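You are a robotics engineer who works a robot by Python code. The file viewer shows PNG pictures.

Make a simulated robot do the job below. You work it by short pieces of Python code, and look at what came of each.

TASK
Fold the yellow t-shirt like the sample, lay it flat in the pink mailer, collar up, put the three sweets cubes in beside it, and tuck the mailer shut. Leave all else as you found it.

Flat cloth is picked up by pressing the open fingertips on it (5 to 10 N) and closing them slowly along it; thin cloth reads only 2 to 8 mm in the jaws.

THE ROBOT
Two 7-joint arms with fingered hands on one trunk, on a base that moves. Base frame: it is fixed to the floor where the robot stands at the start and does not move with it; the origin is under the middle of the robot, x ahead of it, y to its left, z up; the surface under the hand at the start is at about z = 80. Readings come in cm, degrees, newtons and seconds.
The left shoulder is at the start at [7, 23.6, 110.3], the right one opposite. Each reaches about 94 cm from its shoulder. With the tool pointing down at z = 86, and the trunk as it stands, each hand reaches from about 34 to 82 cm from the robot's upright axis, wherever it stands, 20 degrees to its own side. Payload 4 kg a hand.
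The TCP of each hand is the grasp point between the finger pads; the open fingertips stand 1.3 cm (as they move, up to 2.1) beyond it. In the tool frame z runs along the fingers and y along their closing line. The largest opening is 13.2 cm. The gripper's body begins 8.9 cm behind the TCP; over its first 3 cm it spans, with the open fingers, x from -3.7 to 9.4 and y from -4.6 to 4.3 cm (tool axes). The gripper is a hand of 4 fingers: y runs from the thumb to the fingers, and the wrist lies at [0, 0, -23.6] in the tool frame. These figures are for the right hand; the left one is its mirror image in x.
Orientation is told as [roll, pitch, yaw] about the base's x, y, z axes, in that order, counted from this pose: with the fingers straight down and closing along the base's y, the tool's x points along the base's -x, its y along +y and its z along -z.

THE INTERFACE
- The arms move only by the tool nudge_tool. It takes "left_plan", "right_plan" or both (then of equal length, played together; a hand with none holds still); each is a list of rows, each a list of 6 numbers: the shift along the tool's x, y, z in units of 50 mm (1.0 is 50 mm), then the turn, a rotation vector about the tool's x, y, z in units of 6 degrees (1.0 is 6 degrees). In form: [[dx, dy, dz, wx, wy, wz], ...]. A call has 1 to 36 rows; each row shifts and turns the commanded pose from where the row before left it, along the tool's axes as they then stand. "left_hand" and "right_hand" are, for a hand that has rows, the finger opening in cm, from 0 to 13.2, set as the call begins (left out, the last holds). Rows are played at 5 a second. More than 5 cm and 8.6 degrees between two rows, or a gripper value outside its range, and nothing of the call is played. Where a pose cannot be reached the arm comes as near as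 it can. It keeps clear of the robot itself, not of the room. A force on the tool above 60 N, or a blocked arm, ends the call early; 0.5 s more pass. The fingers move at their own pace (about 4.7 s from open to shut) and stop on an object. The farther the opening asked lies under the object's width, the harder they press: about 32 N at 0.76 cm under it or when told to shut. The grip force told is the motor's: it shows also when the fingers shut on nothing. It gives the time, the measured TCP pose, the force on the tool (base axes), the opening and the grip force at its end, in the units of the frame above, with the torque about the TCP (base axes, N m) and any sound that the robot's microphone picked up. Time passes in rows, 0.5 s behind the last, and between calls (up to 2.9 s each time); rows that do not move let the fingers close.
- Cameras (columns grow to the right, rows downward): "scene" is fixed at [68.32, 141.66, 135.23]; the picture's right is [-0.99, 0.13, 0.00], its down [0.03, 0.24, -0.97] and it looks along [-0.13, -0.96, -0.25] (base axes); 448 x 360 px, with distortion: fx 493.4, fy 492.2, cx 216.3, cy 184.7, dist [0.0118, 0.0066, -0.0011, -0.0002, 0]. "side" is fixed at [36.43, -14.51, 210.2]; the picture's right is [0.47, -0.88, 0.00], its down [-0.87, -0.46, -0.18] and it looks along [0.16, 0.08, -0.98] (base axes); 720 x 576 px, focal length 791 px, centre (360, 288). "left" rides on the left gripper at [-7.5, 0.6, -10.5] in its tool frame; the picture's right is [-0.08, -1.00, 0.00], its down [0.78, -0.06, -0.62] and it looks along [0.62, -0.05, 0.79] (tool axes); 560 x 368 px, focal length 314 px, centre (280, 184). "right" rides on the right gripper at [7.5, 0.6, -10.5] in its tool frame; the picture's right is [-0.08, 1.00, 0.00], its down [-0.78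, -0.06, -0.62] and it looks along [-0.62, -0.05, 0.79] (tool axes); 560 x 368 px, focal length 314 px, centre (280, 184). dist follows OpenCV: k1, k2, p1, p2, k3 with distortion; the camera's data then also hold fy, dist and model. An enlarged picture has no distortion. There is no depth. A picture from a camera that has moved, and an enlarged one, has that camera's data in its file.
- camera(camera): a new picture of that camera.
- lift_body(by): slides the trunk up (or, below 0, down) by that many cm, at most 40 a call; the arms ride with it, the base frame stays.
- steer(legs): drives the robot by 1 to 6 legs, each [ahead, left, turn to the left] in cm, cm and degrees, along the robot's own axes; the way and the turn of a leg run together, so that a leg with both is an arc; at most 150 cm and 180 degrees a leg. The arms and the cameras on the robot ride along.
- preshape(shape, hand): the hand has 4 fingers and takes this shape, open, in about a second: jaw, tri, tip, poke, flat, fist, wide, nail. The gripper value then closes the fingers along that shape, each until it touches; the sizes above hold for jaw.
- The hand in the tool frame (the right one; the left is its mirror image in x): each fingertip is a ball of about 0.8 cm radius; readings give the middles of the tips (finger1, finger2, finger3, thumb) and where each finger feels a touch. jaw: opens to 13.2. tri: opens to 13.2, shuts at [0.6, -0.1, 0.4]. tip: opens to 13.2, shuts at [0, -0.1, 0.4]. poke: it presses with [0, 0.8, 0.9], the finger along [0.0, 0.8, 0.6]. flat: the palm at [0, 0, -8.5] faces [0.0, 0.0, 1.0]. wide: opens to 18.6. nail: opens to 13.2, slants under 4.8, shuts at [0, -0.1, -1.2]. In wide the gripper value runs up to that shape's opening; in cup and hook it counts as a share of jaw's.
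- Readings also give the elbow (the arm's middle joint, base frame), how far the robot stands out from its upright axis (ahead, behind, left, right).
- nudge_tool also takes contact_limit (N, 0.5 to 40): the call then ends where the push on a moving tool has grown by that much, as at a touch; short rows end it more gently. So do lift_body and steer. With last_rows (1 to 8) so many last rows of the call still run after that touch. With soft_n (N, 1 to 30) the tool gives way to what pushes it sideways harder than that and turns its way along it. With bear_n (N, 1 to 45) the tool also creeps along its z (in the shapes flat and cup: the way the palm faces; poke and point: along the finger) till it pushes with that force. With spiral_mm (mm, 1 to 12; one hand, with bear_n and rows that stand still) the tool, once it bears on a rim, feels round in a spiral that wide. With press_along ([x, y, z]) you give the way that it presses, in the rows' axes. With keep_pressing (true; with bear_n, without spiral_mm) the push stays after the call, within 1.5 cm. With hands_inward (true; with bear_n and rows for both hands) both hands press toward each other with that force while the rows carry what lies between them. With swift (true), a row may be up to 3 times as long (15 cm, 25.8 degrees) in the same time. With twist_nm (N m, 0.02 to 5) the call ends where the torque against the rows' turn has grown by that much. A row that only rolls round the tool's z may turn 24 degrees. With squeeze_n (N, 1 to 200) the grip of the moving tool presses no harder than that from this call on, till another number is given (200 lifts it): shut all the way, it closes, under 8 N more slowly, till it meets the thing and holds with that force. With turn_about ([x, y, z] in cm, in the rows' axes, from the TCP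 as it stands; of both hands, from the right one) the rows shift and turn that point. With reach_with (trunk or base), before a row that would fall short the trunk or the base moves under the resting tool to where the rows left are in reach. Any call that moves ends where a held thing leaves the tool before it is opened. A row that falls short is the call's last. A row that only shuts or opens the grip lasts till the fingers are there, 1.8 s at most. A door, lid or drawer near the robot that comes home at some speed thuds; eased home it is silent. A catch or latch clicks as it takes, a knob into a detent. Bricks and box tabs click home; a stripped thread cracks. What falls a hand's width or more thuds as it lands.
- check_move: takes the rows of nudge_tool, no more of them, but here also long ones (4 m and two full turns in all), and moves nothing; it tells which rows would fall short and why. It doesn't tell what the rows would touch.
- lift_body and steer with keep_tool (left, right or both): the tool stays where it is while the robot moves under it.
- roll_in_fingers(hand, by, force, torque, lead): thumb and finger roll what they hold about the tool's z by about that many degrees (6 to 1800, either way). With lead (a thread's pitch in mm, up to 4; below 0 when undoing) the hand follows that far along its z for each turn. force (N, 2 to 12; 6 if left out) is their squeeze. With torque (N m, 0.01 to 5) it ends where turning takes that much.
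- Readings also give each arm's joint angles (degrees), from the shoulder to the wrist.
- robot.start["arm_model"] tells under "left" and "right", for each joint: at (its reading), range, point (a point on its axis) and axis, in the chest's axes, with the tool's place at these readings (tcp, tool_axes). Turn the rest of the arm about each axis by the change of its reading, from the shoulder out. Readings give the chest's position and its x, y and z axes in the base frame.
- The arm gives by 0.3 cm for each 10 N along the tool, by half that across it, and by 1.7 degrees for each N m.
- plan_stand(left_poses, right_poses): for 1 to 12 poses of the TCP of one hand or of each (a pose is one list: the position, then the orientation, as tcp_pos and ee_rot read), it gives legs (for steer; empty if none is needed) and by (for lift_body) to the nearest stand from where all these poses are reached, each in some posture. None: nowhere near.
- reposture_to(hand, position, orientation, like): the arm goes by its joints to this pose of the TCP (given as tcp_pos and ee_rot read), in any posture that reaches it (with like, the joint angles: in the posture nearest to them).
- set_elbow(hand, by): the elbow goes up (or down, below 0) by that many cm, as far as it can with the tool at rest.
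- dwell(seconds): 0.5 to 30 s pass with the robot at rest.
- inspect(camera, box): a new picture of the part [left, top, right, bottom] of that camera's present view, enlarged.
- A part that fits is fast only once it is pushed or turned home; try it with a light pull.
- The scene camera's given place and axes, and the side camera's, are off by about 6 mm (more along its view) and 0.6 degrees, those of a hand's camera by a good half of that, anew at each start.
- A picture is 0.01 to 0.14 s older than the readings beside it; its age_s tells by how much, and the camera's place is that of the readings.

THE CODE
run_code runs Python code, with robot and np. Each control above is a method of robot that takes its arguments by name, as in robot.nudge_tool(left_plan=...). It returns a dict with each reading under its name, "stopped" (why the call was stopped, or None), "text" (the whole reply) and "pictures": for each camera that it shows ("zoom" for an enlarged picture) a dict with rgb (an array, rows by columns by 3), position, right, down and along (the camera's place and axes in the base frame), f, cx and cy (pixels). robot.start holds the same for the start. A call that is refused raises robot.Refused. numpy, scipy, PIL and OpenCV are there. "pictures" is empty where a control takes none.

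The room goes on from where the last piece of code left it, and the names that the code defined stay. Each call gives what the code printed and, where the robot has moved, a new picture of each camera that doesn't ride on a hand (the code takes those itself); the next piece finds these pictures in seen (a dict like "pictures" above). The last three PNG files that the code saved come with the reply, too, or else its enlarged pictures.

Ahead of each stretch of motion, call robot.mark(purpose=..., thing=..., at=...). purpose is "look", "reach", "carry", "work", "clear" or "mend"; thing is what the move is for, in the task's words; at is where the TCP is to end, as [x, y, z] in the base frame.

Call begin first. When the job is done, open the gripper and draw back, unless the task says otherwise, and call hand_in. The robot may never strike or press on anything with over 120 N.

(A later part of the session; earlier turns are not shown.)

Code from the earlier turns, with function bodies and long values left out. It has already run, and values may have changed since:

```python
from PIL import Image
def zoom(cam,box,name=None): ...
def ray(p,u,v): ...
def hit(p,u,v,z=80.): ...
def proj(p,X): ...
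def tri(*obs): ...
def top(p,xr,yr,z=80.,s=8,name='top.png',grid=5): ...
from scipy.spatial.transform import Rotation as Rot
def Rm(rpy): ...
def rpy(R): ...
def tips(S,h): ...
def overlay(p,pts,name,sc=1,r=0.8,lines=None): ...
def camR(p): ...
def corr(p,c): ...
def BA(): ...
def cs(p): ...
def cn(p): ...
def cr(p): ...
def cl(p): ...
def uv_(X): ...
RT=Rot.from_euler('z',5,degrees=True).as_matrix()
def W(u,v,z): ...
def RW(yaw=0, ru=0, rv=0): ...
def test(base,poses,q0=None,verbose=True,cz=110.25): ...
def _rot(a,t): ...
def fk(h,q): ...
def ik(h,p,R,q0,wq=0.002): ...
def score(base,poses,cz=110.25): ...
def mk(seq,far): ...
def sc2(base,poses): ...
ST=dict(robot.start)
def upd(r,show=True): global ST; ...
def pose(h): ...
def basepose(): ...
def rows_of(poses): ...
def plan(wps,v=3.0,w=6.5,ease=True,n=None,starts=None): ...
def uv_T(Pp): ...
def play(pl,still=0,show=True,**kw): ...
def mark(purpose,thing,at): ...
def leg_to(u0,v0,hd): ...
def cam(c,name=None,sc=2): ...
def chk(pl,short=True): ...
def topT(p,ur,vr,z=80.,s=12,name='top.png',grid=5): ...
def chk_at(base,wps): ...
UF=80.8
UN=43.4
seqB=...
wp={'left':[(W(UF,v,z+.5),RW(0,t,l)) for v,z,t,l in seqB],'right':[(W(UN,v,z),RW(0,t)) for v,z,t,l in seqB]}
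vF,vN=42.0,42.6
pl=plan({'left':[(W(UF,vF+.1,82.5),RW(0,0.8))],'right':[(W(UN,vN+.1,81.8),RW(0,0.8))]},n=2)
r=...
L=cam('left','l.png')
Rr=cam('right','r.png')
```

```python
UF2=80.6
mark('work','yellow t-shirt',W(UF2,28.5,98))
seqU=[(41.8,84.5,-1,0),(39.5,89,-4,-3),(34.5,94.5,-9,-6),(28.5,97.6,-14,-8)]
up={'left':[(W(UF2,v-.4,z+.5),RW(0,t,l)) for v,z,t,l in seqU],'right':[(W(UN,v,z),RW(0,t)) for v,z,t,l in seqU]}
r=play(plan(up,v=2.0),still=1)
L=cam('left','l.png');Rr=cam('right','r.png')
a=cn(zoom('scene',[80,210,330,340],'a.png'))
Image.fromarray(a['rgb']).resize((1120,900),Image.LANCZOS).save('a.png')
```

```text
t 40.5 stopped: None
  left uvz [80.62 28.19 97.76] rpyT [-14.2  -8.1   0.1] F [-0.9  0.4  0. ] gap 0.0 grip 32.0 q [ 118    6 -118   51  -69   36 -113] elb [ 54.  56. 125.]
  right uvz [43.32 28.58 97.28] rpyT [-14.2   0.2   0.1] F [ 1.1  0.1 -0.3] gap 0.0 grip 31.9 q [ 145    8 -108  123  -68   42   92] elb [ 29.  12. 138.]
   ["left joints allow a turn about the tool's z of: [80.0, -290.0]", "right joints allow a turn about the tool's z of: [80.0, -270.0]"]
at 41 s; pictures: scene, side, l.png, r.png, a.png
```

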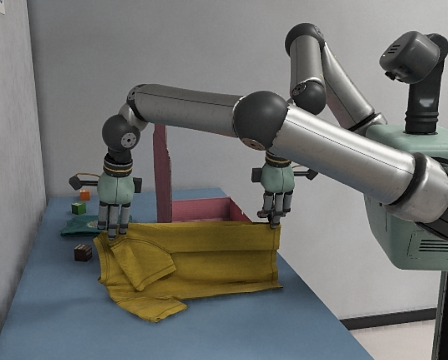

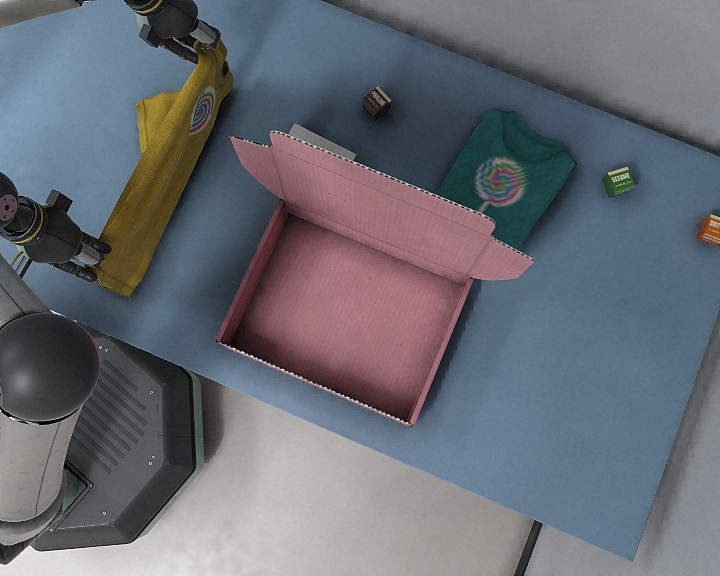

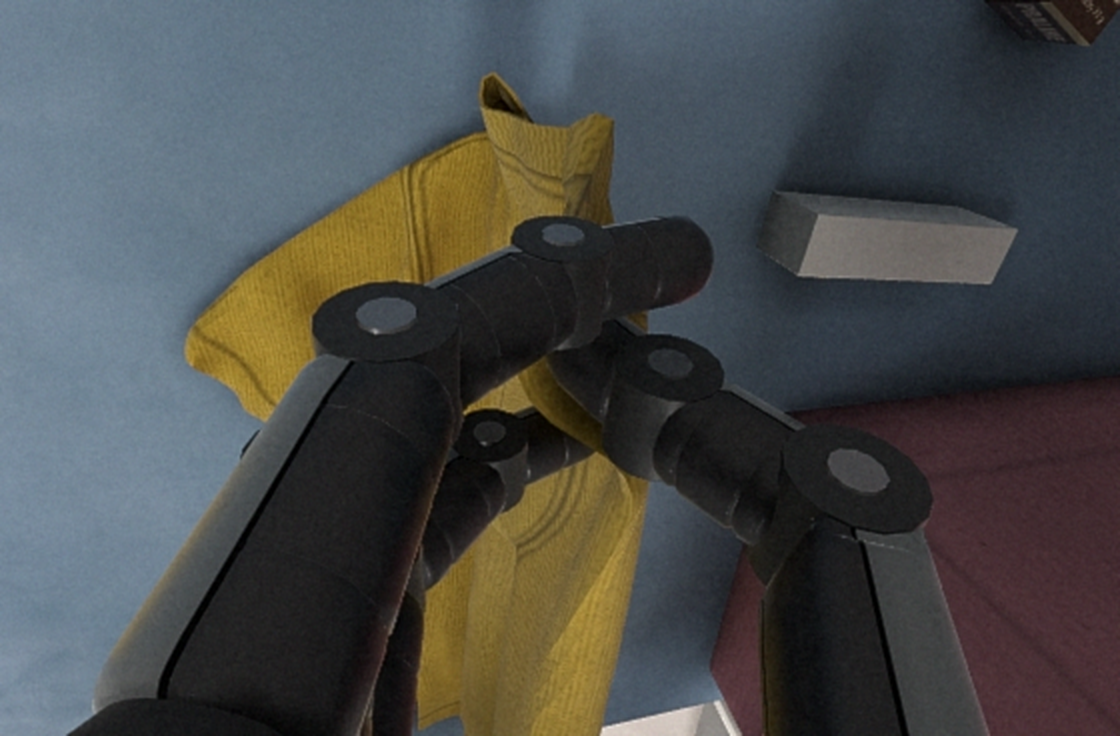

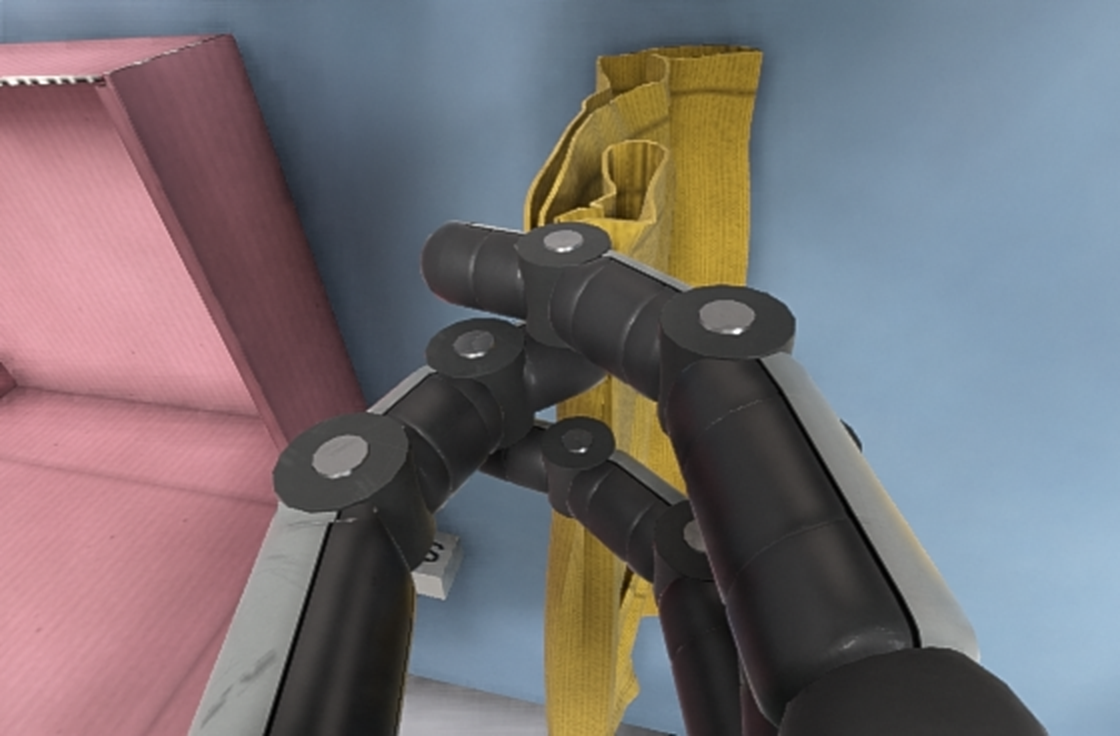

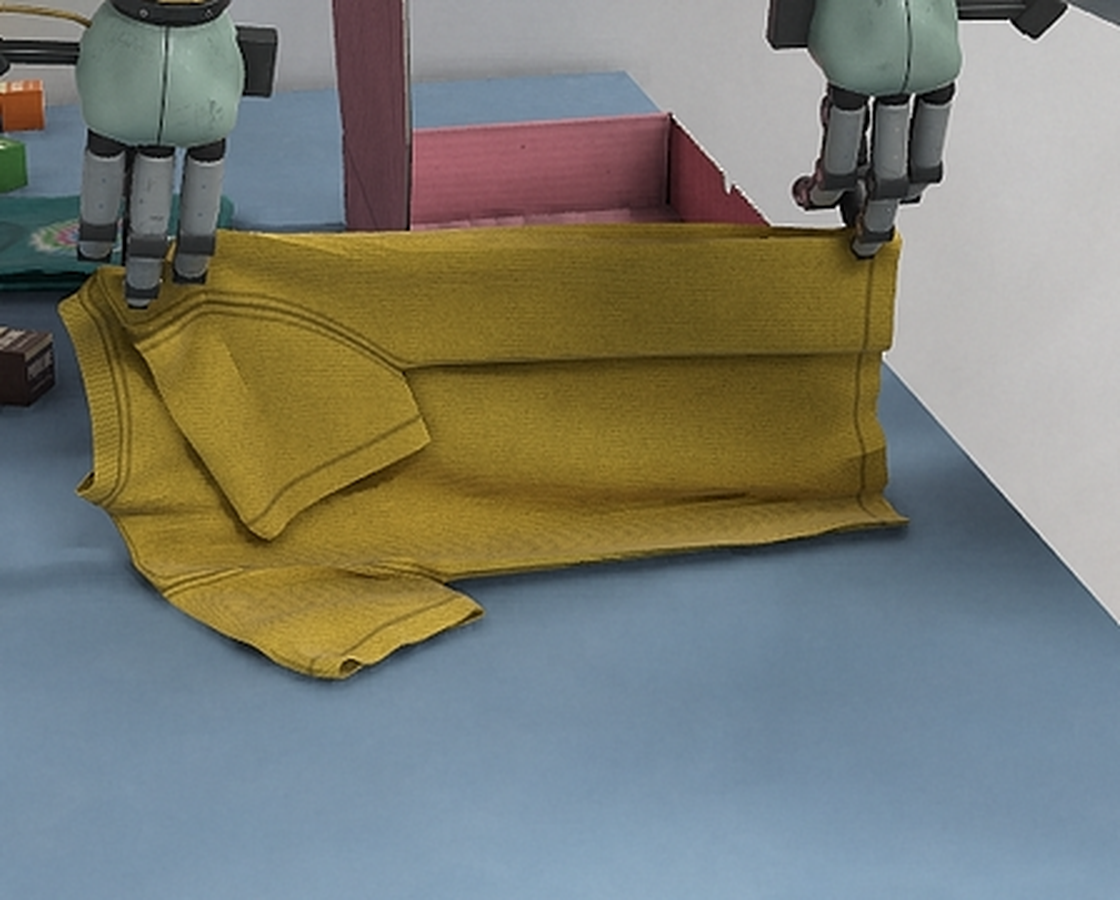

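```python
def hitv(p,u,v,val,axis):
    o,d=ray(p,u,v);o=o@RT;d=d@RT; return o+d*(val-o[axis])/d[axis]
print(ST['left_fingertips'],ST['right_fingertips'])
s=448/1120
print('flapR hem',uv_(tri((Rr,762/2,50/2),(a,908*s,522*s))[0]))
print('slvR tip',uv_(tri((L,186/2,352/2),(a,335*s,678*s))[0]), 'pitR',uv_(hit(a,447*s,582*s,80.2)))
print('flapL hem',uv_(tri((Rr,640/2,141/2),(a,892*s,350*s))[0]))
for n,q in dict(slvL=(270,541),pitL=(405,368),ridge=(550,226),colL=(60,303),colR=(78,490)).items(): print(n,hitv(a,q[0]*s,q[1]*s,29.5,1))
print('fold R bottom',uv_(hit(Rr,598/2,57/2,80.5)))
b=zoom('right',[240,10,400,130],'b.png')
```

```text
[[-2.3, -1.53, -0.23], [0.04, 1.18, 0.76], [2.3, -0.38, 0.15], [-0.01, -0.39, -0.03]] [[2.32, -1.46, -0.28], [0.06, 1.77, 1.09], [-2.32, -1.53, -0.27], [0.02, 0.42, -0.07]]
flapR hem [41.2  32.5  80.93]
slvR tip [72.6  40.78 80.53] pitR [66.07 32.16 80.2 ]
flapL hem [41.45 29.35 89.65]
slvL [74.82 29.5  82.19]
pitL [67.59 29.5  91.07]
ridge [59.96 29.5  98.13]
colL [84.43 29.5  96.09]
colR [84.2  29.5  86.08]
fold R bottom [41.38 26.17 80.5 ]
at 41 s; pictures: b.png
```

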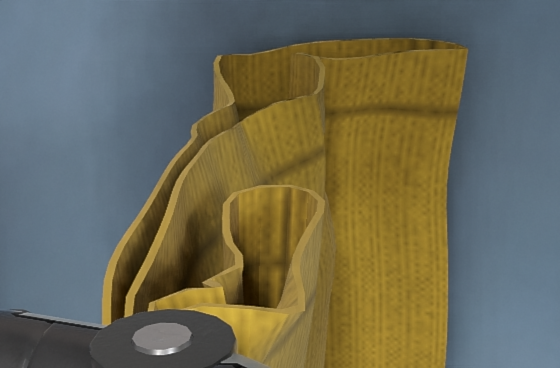

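```python
mark('work','yellow t-shirt',W(UF2,40.6,83))
seqD=[(25.3,96.6,-16,-8),(26.5,95.6,-17,-8),(30,93,-19,-8),(33.8,88,-20,-6),(37.6,86,-20,-4),(40.7,82.9,-17,-2)]
dn={'left':[(W(UF2,v-.4,z+.4),RW(0,t,l)) for v,z,t,l in seqD],'right':[(W(UN,v,z),RW(0,t)) for v,z,t,l in seqD]}
r=chk({h:[pose(h)]+dn[h] for h in dn})
if 'every row' in r['text']:
    r=play(plan(dn,v=1.5))
    L=cam('left','l.png');Rr=cam('right','r.png')
    a=cs(zoom('side',[20,20,270,310])); topT(a,(36,92),(15,60),z=81,s=16,name='top.png')
```

```text
check: ['every row is in reach']
t 45.7 stopped: None
  left uvz [80.65 40.38 83.39] rpyT [-16.9  -2.1  -0.1] F [-0.9 -0.   0.2] gap 0.0 grip 32.4 q [ 106   28 -116   70  -60   26 -116] elb [ 57.  69. 118.]
  right uvz [43.44 40.7  82.98] rpyT [-16.9  -0.4  -0.4] F [ 1.1 -0.1 -0.2] gap 0.0 grip 31.3 q [ 125  -18 -108  109  -69   27  106] elb [ 40.  25. 128.]
   ["left joints allow a turn about the tool's z of: [70.0, -300.0]", "right joints allow a turn about the tool's z of: [70.0, 0.0]"]
at 46 s; pictures: scene, side, l.png, r.png, top.png
```

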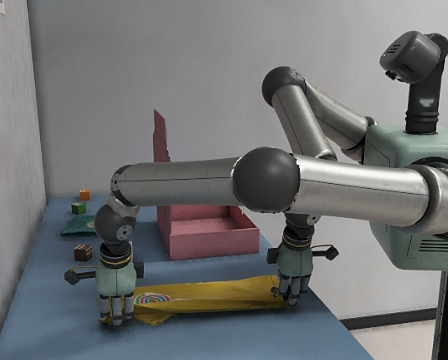

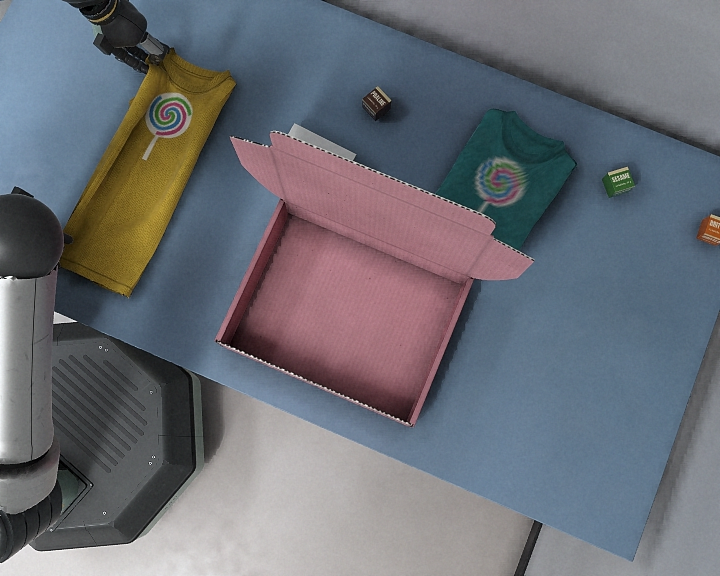

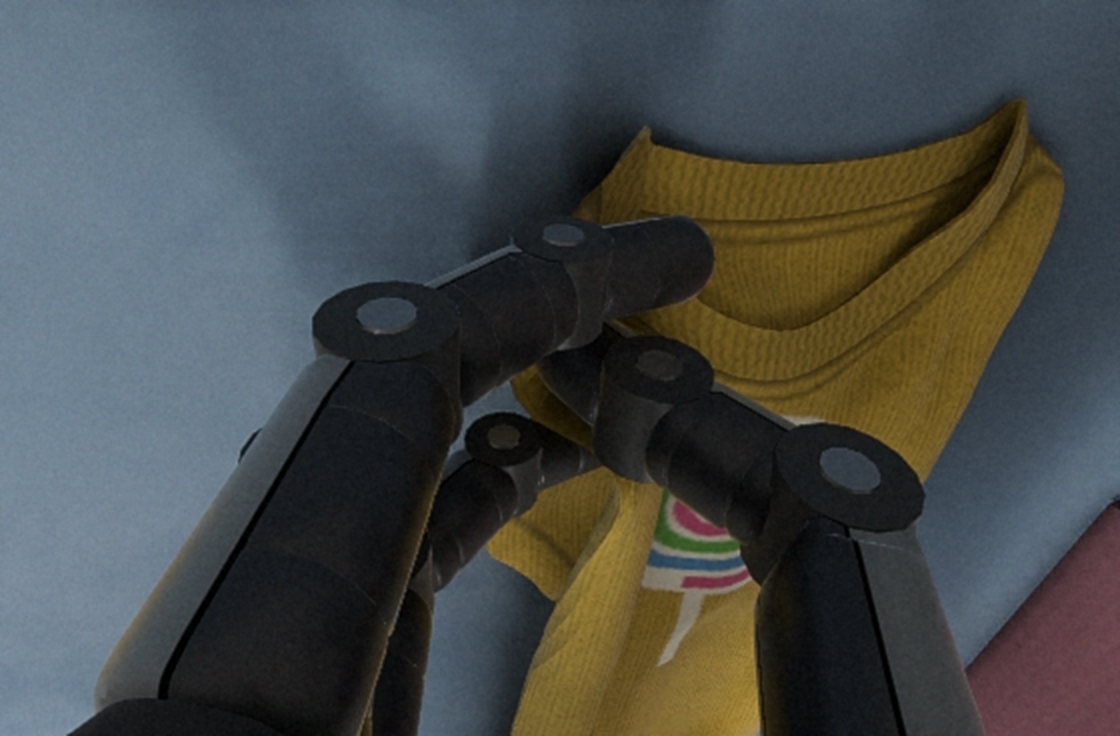

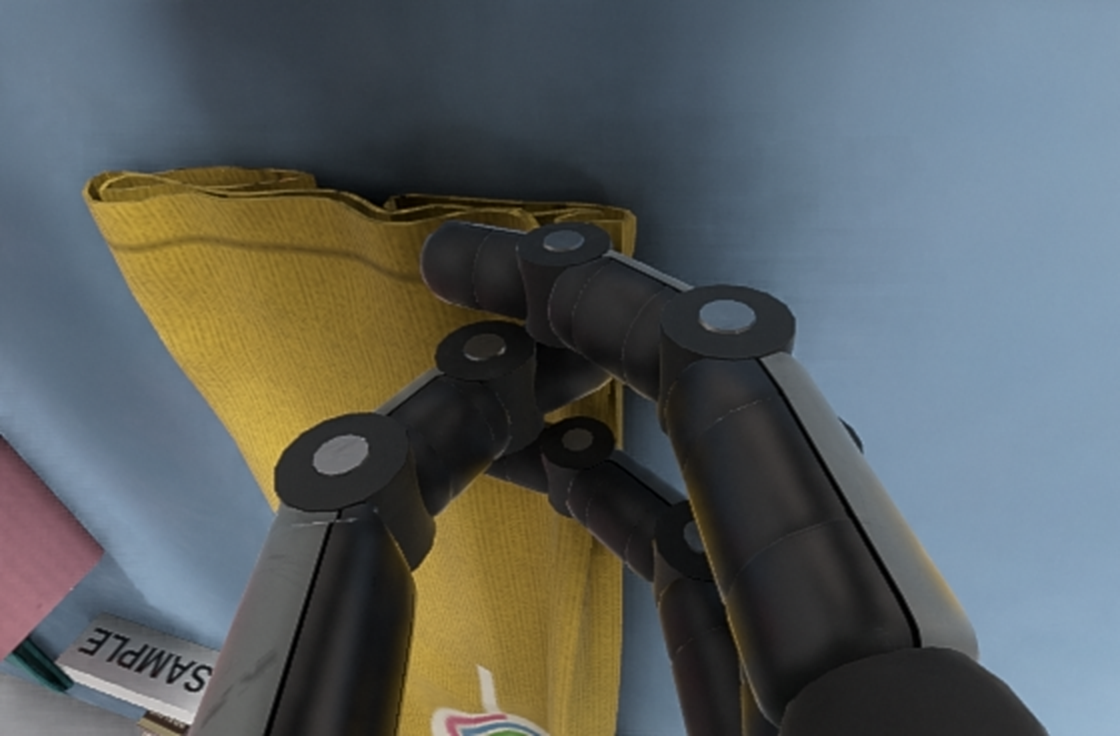

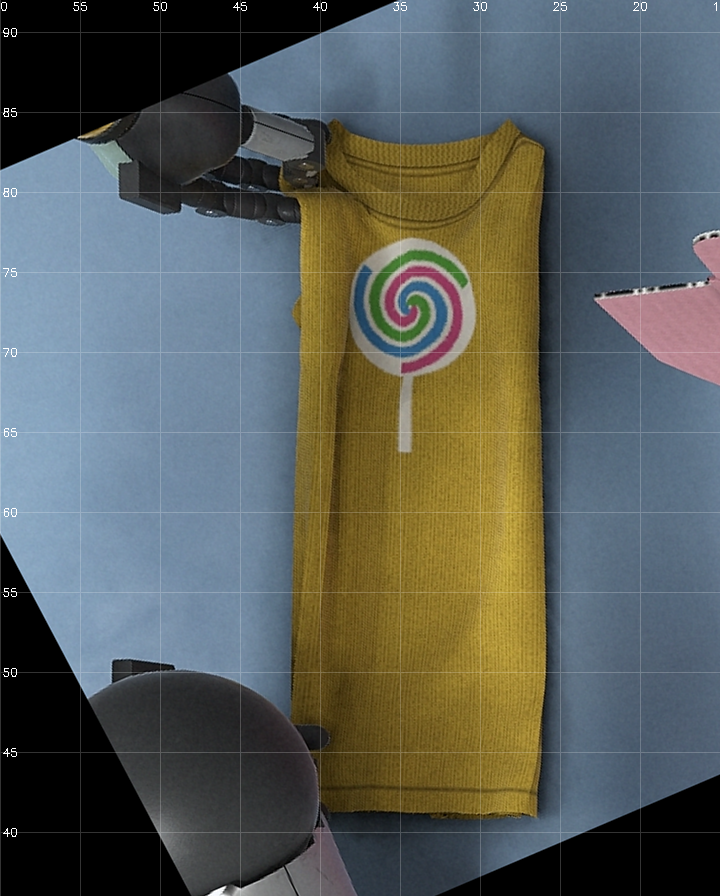

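```python
mark('clear','yellow t-shirt',W(UF2,42,90))
pl=plan({'left':[(W(UF2,41.9,83.4),RW(0,-12,-2))],'right':[(W(UN,42.1,83.0),RW(0,-11))]},n=5,ease=False)
r=play(pl,still=1,left_hand=4.6,right_hand=4.6,show=False)
pl=plan({'left':[(W(UF2,42.6,87),RW(0,-8,-2)),(W(UF2-2,44,91),RW(0,-3,0))],'right':[(W(UN,42.2,86.5),RW(0,-6)),(W(UN+1,40,90.5),RW(0,0))]},v=3)
r=play(pl)
L=cam('left','l.png');Rr=cam('right','r.png')
a=cs(zoom('side',[20,20,270,310])); topT(a,(36,92),(15,60),z=81.5,s=16,name='top.png')
```

```text
t 49.4 stopped: None
  left uvz [78.59 44.03 90.94] rpyT [-3.   0.  -0.2] F [0.3 0.2 0.4] gap 4.64 grip 0.0 q [ 118   20 -126   68  -74   36 -118] elb [ 55.  64. 125.]
  right uvz [44.44 40.01 90.49] rpyT [0.2 0.  0.1] F [0.  0.  0.2] gap 4.56 grip 0.1 q [ 127    2 -100  118  -64   28  102] elb [ 37.  13. 130.]
   ["left joints allow a turn about the tool's z of: [60.0, -290.0]", "right joints allow a turn about the tool's z of: [70.0, -290.0]"]
at 49 s; pictures: scene, side, l.png, r.png, top.png
```

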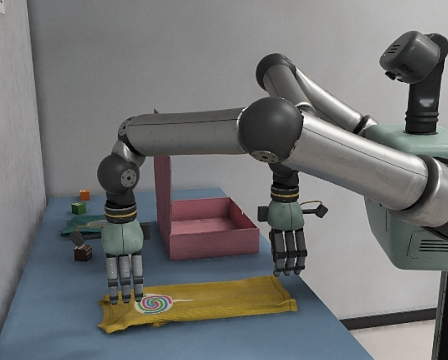

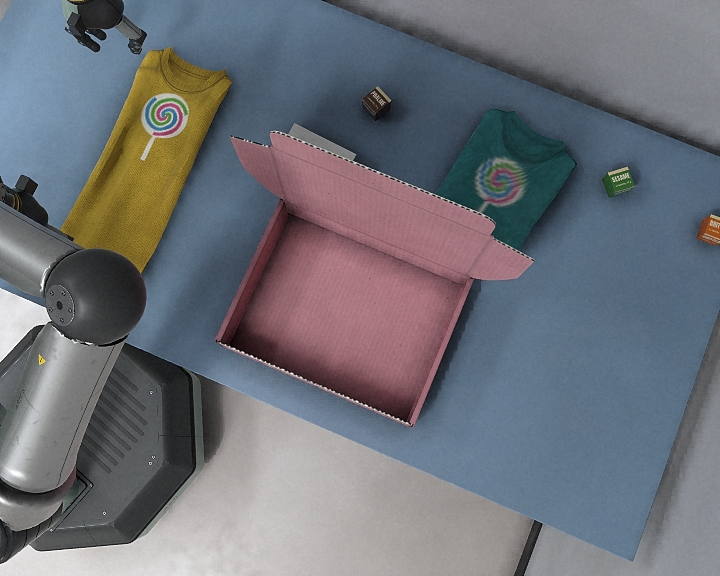

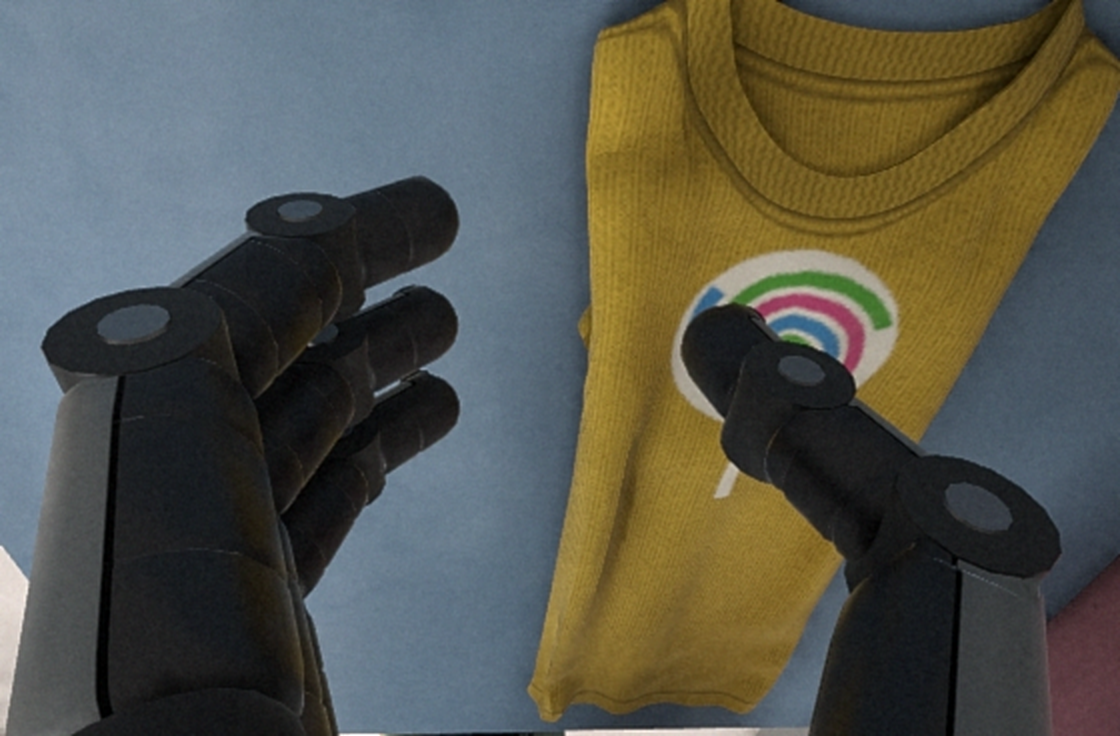

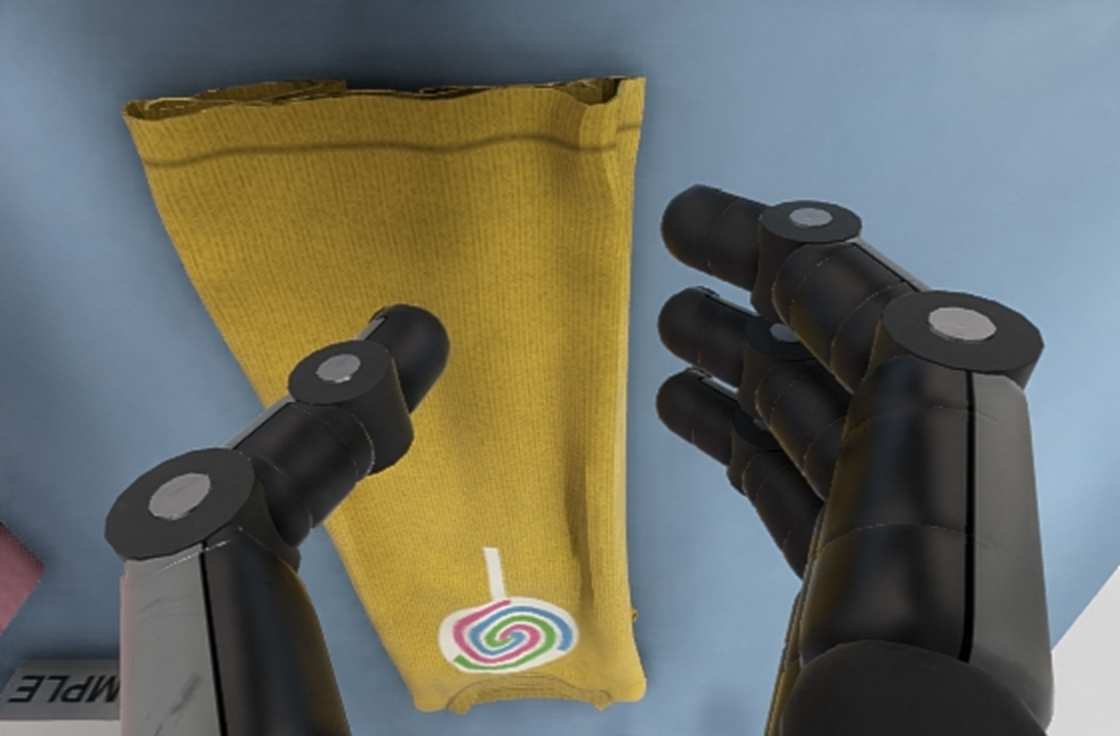

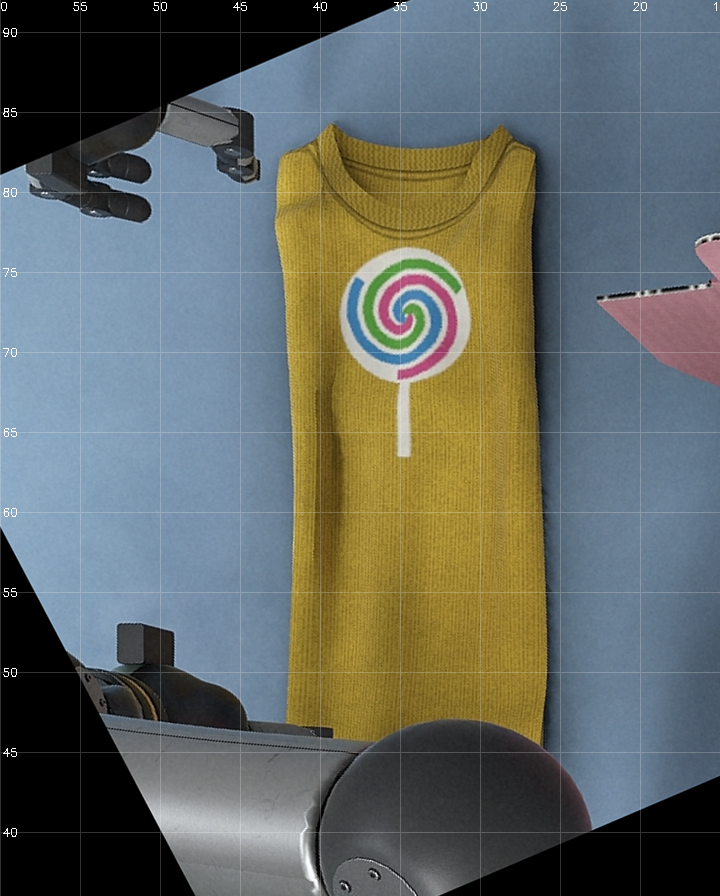

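```python
sd=cs(seen['side']); sc=cn(seen['scene'])
print('colL',uv_(tri((Rr,602/2,709/2),(sd,171,47))[0]),'colR',uv_(tri((Rr,460/2,714/2),(sd,226,71))[0]))
print('stick',uv_(tri((L,722/2,497/2),(Rr,490/2,548/2))[0]))
print('hem L',uv_(tri((L,549/2,722/2),(Rr,645/2,78/2))[0]),'hem R',uv_(tri((L,748/2,712/2),(Rr,123/2,108/2))[0]))
print('shoulder L',uv_(tri((L,597/2,38/2),(Rr,645/2,697/2))[0]))
# finger joints in tool frame from right camera pictures
p,R=pose('right')
def tooljoint(u,v,x):
    o,d=ray(Rr,u/2,v/2);o=R.T@(o-p);d=R.T@d;return (o+d*(x-o[0])/d[0]).round(1)
for name,f,t in [('open13.2',[(981,219),(1026,339)],[(173,381),(161,503)]),('4.2',[(797,217),(947,322)],[(344,369),(184,492)]),('shut',[(576,238),(743,314)],[(455,357),(291,462)])]:
    print(name,[tooljoint(*q,3.3) for q in f],[tooljoint(*q,1.05) for q in t])
print(tooljoint(1027,340,3.3),tooljoint(870,330,3.3))
```

```text
colL [84.74 39.95 80.51] colR [84.64 29.26 80.39]
stick [63.53 34.86 81.8 ]
hem L [41.28 42.13 82.78] hem R [41.04 27.46 82.16]
shoulder L [82.66 43.01 80.89]
open13.2 [array([ 3.3,  6.7, -2.2]), array([ 3.3,  5.7, -5.1])] [array([ 1. , -6.9, -1.9]), array([ 1. , -5.6, -4.9])]
4.2 [array([ 3.3,  4.1, -1.7]), array([ 3.3,  5. , -4.7])] [array([ 1. , -3.7, -1.9]), array([ 1. , -5.4, -4.7])]
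shut [array([ 3.3,  0.7, -1.8]), array([ 3.3,  2.7, -4.3])] [array([ 1. , -1.7, -1.7]), array([ 1. , -3.9, -4.2])]
[ 3.3  5.7 -5.1] [ 3.3  4.1 -4.8]
at 49 s; pictures: none, as the robot has not moved
```

```python
UM=63.4; vc=34.0; hs=5.6; TI=6
def pair(u,v,z,rv=0,ti=TI,hs=hs,dz=0.0):
    return {'left':(W(u,v+hs,z+dz),RW(90,-ti,rv)),'right':(W(u,v-hs,z),RW(90,ti,rv))}
def seqp(lst): return {h:[x[h] for x in lst] for h in('left','right')}
app=seqp([pair(UM,vc,85.5,0.8)])
app['left'].insert(0,(W(68,43,90),RW(60,-6)));app['right'].insert(0,(W(57,29,90),RW(60,6)))
pl=plan(app,v=3.5,w=8)
rest=seqp([pair(UM,vc,82,0.8),pair(UM,vc,92,0),pair(60,vc,103,-10),pair(55,vc,112,-20)])
chk({h:pl[h]+rest[h] for h in pl})
lay=seqp([pair(55,-4,112,-20),pair(60,-4,108,-30),pair(61,-4,102,-32),pair(55,-4,95,-12),pair(49,-4,89,10),pair(44.5,-4,83.3,25),pair(47,-4,92,15)])
for b in [(0,-4,0),(4,-4,0),(8,-4,0),(4,4,0)]:
    o=test(b,lay,q0={h:ST[h+'_joint angles'] for h in lay},verbose=(b==(4,-4,0)))
    print(b,{h:[round(ep+er/3,1) for q,ep,er,pts in o[h]] for h in o})
```

```text
check: ['every row is in reach']
(0, -4, 0) {'left': [np.float64(0.0), np.float64(0.0), np.float64(0.0), np.float64(0.0), np.float64(0.0), np.float64(0.0), np.float64(0.0)], 'right': [np.float64(0.0), np.float64(0.0), np.float64(0.0), np.float64(0.0), np.float64(0.0), np.float64(0.0), np.float64(0.0)]}
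left [ 55.    1.6 112. ] err 0.0 0.0 [138.  24. -97. 101. -83.  28. -11.] elb [ 33.  31. 135.] wr [ 47.   4. 134.]
left [ 60.    1.6 108. ] err 0.0 0.0 [ 134.   25. -100.  106.  -77.   12.   -8.] elb [ 35.  32. 133.] wr [ 48.   4. 128.]
left [ 61.    1.6 102. ] err 0.0 0.0 [ 128.   26. -103.  112.  -73.    2.   -4.] elb [ 37.  32. 130.] wr [ 49.   4. 122.]
left [55.   1.6 95. ] err 0.0 0.0 [ 122.   25. -103.  110.  -74.   16.   -4.] elb [ 39.  32. 127.] wr [ 50.   4. 118.]
left [49.   1.6 89. ] err 0.0 0.0 [ 114.   24. -105.  105.  -75.   31.   -7.] elb [ 41.  31. 123.] wr [ 53.   4. 112.]
left [44.5  1.6 83.3] err 0.0 0.0 [ 106.   22. -108.  101.  -74.   38.   -9.] elb [ 43.  30. 119.] wr [ 54.   4. 105.]
left [47.   1.6 92. ] err 0.0 0.0 [ 116.   23. -103.  104.  -78.   39.   -8.] elb [ 41.  31. 124.] wr [ 53.   4. 115.]
right [ 55.   -9.6 112. ] err 0.0 0.0 [ 157.   19. -122.  106.  -57.   39.   -3.] elb [ 25. -36. 141.] wr [ 47. -12. 134.]
right [ 60.   -9.6 108. ] err 0.0 0.0 [ 152.   19. -124.  110.  -52.   21.   -0.] elb [ 28. -36. 139.] wr [ 48. -12. 128.]
right [ 61.   -9.6 102. ] err 0.0 0.0 [ 147.   18. -126.  114.  -49.   11.    3.] elb [ 31. -36. 138.] wr [ 49. -12. 122.]
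right [55.  -9.6 95. ] err 0.0 0.0 [ 140.   19. -126.  113.  -49.   25.    3.] elb [ 34. -36. 135.] wr [ 50. -12. 118.]
right [49.  -9.6 89. ] err 0.0 0.0 [ 131.   17. -128.  109.  -48.   40.    2.] elb [ 37. -35. 131.] wr [ 53. -12. 112.]
right [44.5 -9.6 83.3] err 0.0 0.0 [ 121.   15. -130.  105.  -47.   47.    1.] elb [ 41. -34. 126.] wr [ 54. -12. 105.]
right [47.  -9.6 92. ] err 0.0 0.0 [ 133.   18. -126.  108.  -50.   48.    2.] elb [ 37. -36. 132.] wr [ 53. -12. 115.]
(4, -4, 0) {'left': [np.float64(0.0), np.float64(0.0), np.float64(0.0), np.float64(0.0), np.float64(0.0), np.float64(0.0), np.float64(0.0)], 'right': [np.float64(0.0), np.float64(0.0), np.float64(0.0), np.float64(0.0), np.float64(0.0), np.float64(0.0), np.float64(0.0)]}
(8, -4, 0) {'left': [np.float64(0.0), np.float64(0.0), np.float64(0.0), np.float64(0.0), np.float64(0.0), np.float64(0.0), np.float64(0.0)], 'right': [np.float64(0.0), np.float64(0.0), np.float64(0.0), np.float64(0.0), np.float64(0.0), np.float64(0.0), np.float64(0.0)]}
(4, 4, 0) {'left': [np.float64(0.0), np.float64(0.0), np.float64(0.0), np.float64(0.0), np.float64(0.0), np.float64(0.0), np.float64(0.0)], 'right': [np.float64(0.0), np.float64(0.0), np.float64(0.0), np.float64(0.0), np.float64(0.0), np.float64(0.0), np.float64(0.0)]}
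at 49 s; pictures: scene, side
```

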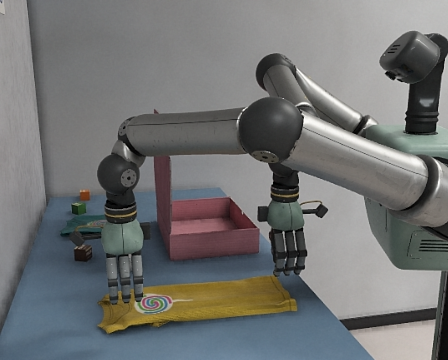

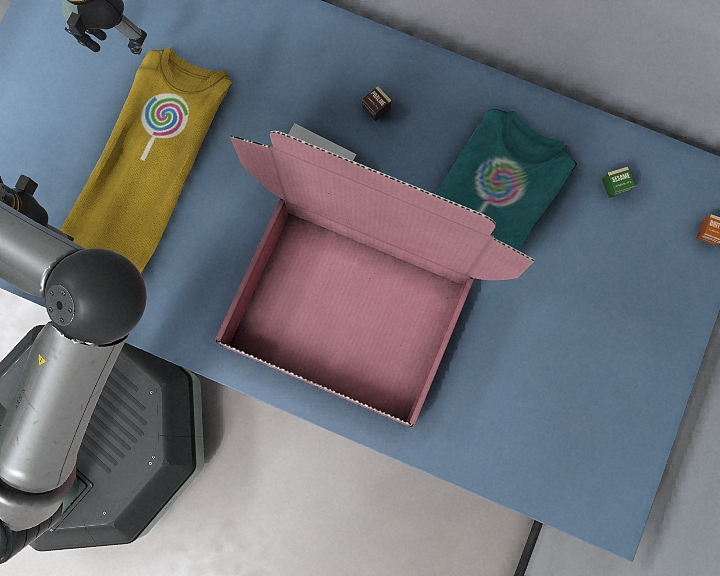

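```python
mark('reach','yellow t-shirt',W(UM,vc,82))
r=play(pl,left_hand=5.0,right_hand=5.0)
L=cam('left','l.png');Rr=cam('right','r.png')
```

```text
t 52.9 stopped: None
  left uvz [63.35 39.63 85.58] rpyT [ 0.9  5.8 89.9] F [0.3 1.3 1.3] gap 4.99 grip 0.0 q [ 114   30 -110  105  -71   18    2] elb [ 56.  70. 122.]
  right uvz [63.41 28.41 85.5 ] rpyT [ 0.9 -6.  90. ] F [ 0.2 -0.2 -0.1] gap 4.91 grip 0.0 q [ 123    3 -130   87  -47   38  -19] elb [ 39.  11. 128.]
   ["left joints allow a turn about the tool's z of: [180.0, -170.0]", "right joints allow a turn about the tool's z of: [210.0, -160.0]"]
at 53 s; pictures: scene, side, l.png, r.png
```

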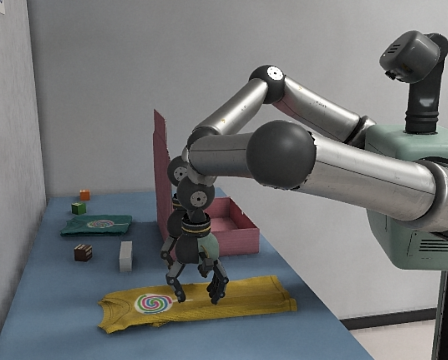

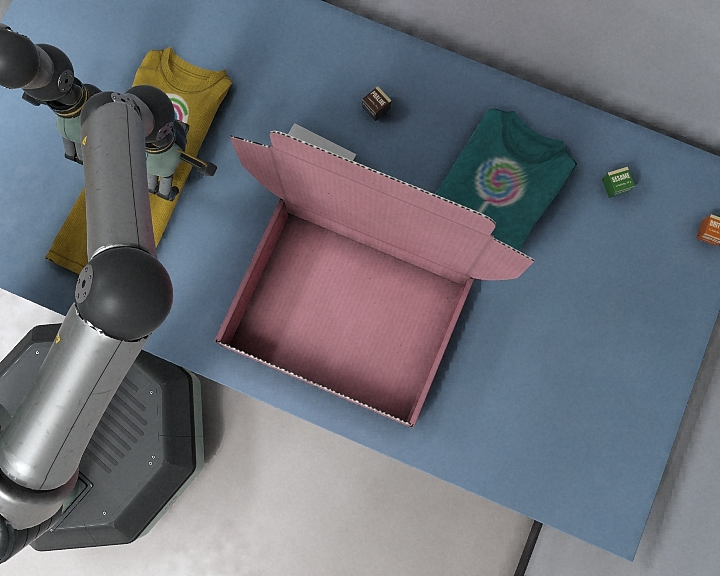

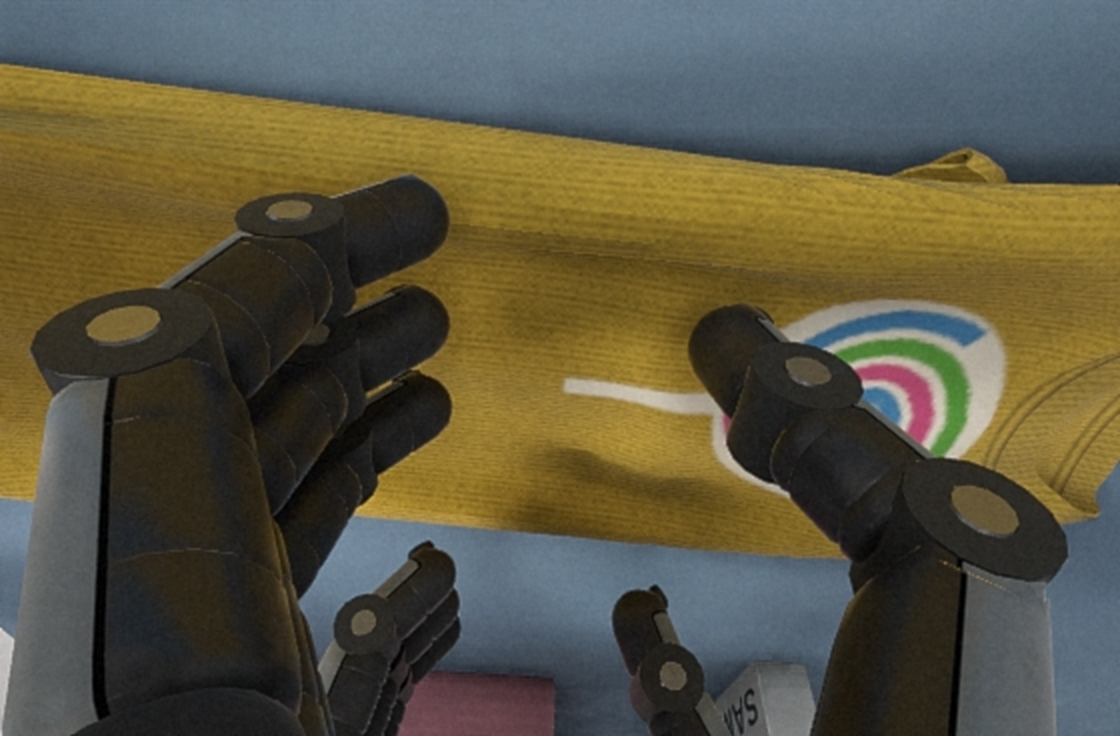

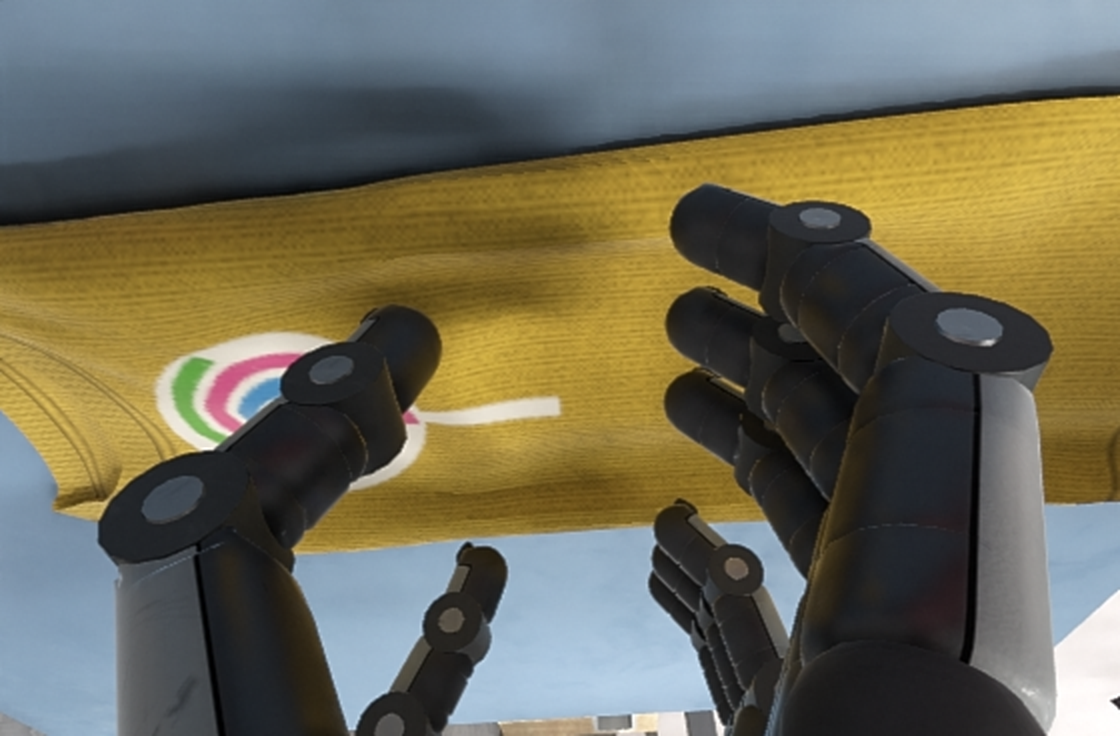

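```python
print(uv_(tri((L,560/2,135/2),(Rr,545/2,538/2))[0]),uv_(tri((L,560/2,535/2),(Rr,570/2,154/2))[0]),uv_(tri((L,566/2,385/2),(Rr,559/2,406/2))[0]))
mark('work','yellow t-shirt',W(UM,vc,82))
pl=plan(seqp([pair(UM,vc,82.5,0.8,hs=5.55)]),n=3)
r=play(pl,still=7,bear_n=8.5)
print(ST['left_torque'],ST['right_torque'],ST['left_fingertips'],ST['right_fingertips'])
L=cam('left','l.png');Rr=cam('right','r.png')
```

```text
[63.96 42.44 81.78] [63.54 26.17 81.67] [63.76 34.67 81.65]
t 55.2 stopped: None
  left uvz [63.4  39.43 82.28] rpyT [ 0.6  5.9 90.4] F [0.8 2.2 7.3] gap 4.99 grip 0.0 q [ 110   30 -112  104  -69   14    2] elb [ 57.  70. 120.]
  right uvz [63.43 28.56 81.49] rpyT [ 0.8 -5.8 89.9] F [-0.9 -1.5  9.1] gap 4.91 grip 0.0 q [ 119    2 -131   86  -45   34  -19] elb [ 40.  11. 125.]
   ['left_mean force: [0.4, 1.33, 3.82]', 'right_mean force: [-0.07, -0.9, 7.79]', "left joints allow a turn about the tool's z of: [180.0, -170.0]", "right joints allow a turn about the tool's z of: [210.0, -160.0]"]
[-0.11, -0.02, 0.02] [-0.06, 0.06, -0.01] [[-2.25, 3.32, 0.57], [0.0, 3.35, 0.57], [2.28, 3.28, 0.42], [-0.01, -3.46, 0.33]] [[2.29, 3.2, 0.55], [0.02, 3.33, 0.47], [-2.22, 3.22, 0.47], [0.02, -3.49, 0.42]]
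at 55 s; pictures: scene, side, l.png, r.png
```

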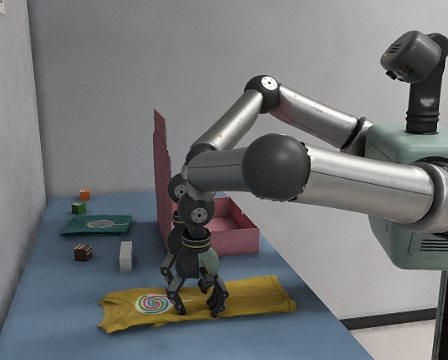

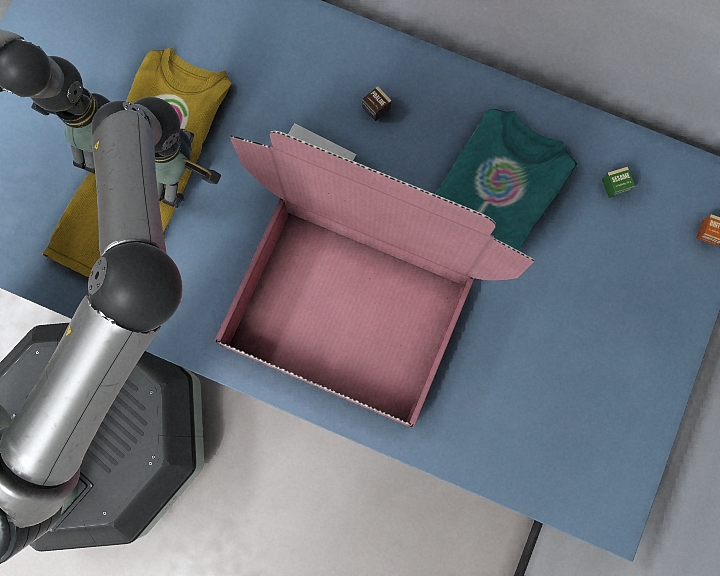

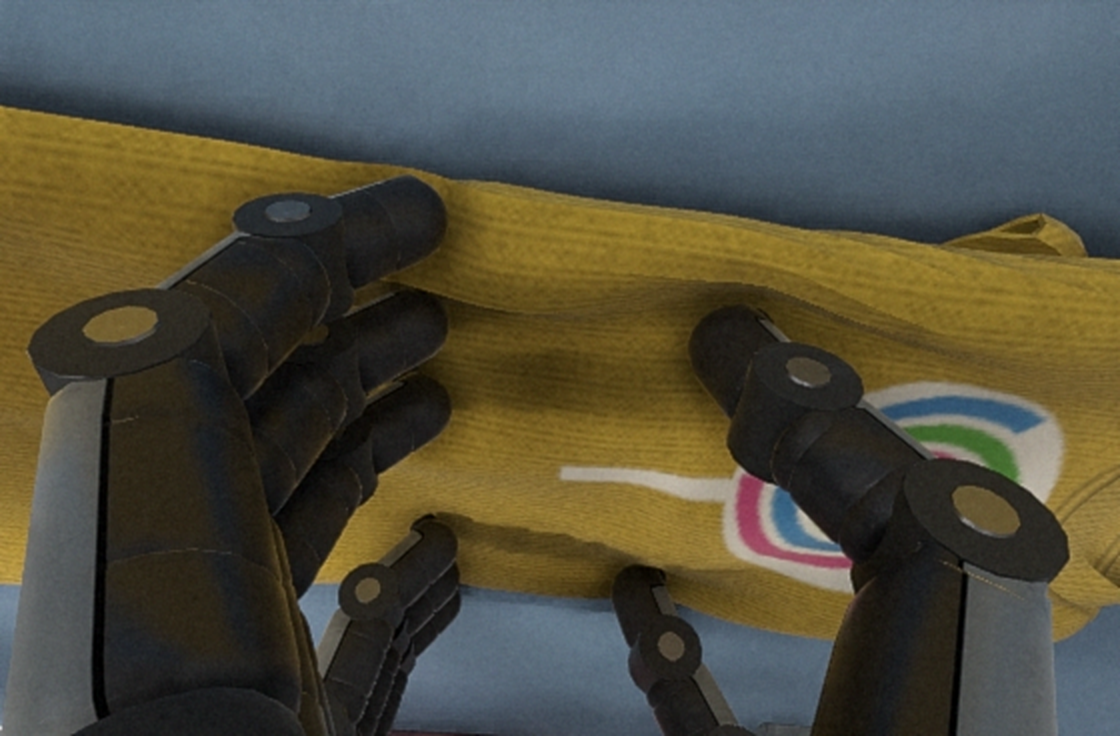

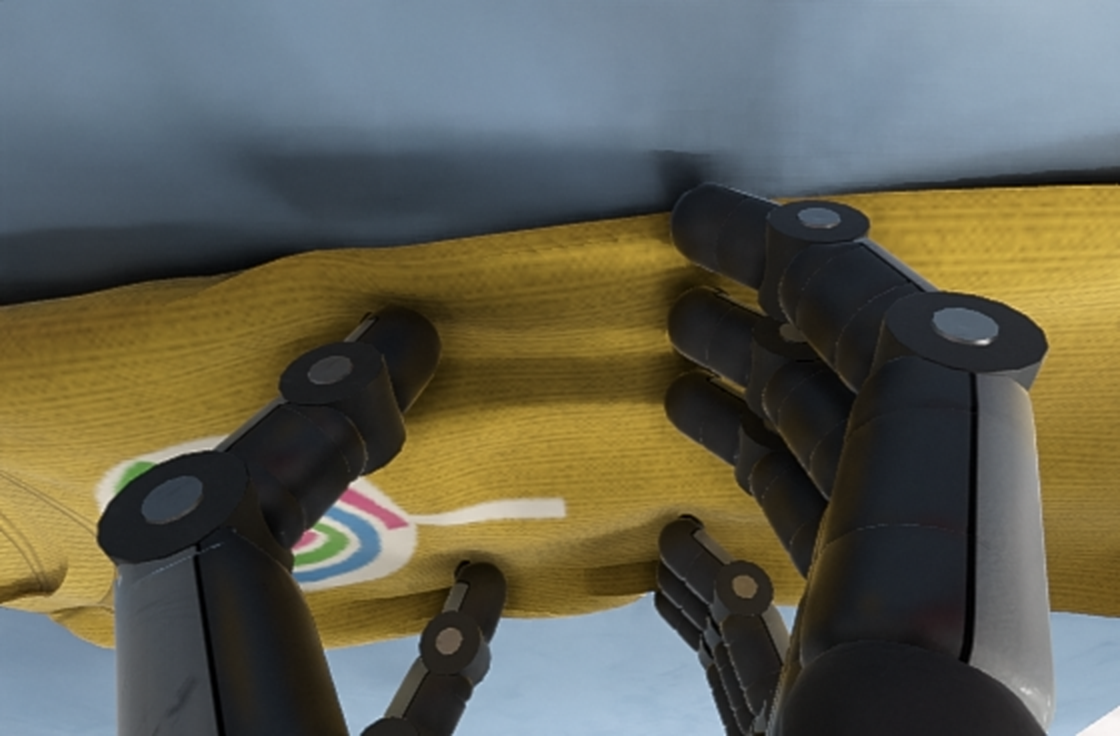

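```python
r=upd(robot.nudge_tool(left_plan=[[0]*6]*2,right_plan=[[0]*6]*2,bear_n=9),False)
r=upd(robot.nudge_tool(left_plan=[[0]*6]*10,right_plan=[[0]*6]*10,left_hand=0,right_hand=0,bear_n=9))
print(ST['left_fingertips'],ST['right_fingertips'])
L=cam('left','l.png');Rr=cam('right','r.png')
```

```text
t 61.0 stopped: None
  left uvz [63.42 39.35 82.24] rpyT [ 0.6  6.2 90.1] F [1.8 0.1 8.8] gap 0.31 grip 32.0 q [ 110   30 -112  104  -68   14    2] elb [ 57.  70. 120.]
  right uvz [63.49 28.68 81.5 ] rpyT [ 0.5 -6.  90.1] F [1.4 0.8 9.6] gap 0.04 grip 32.2 q [ 119    2 -131   87  -45   33  -19] elb [ 40.  11. 125.]
   ['left_mean force: [1.66, 0.35, 8.46]', 'right_mean force: [1.3, 0.61, 8.83]', "left joints allow a turn about the tool's z of: [180.0, -170.0]", "right joints allow a turn about the tool's z of: [210.0, -160.0]"]
[[-2.27, -0.79, -0.07], [0.01, 0.78, 0.68], [2.28, -0.14, 0.38], [0.04, -1.35, 0.25]] [[2.31, -1.18, -0.28], [0.01, 0.79, 0.52], [-2.31, -0.11, 0.37], [-0.05, -1.3, 0.29]]
at 62 s; pictures: scene, side, l.png, r.png
```

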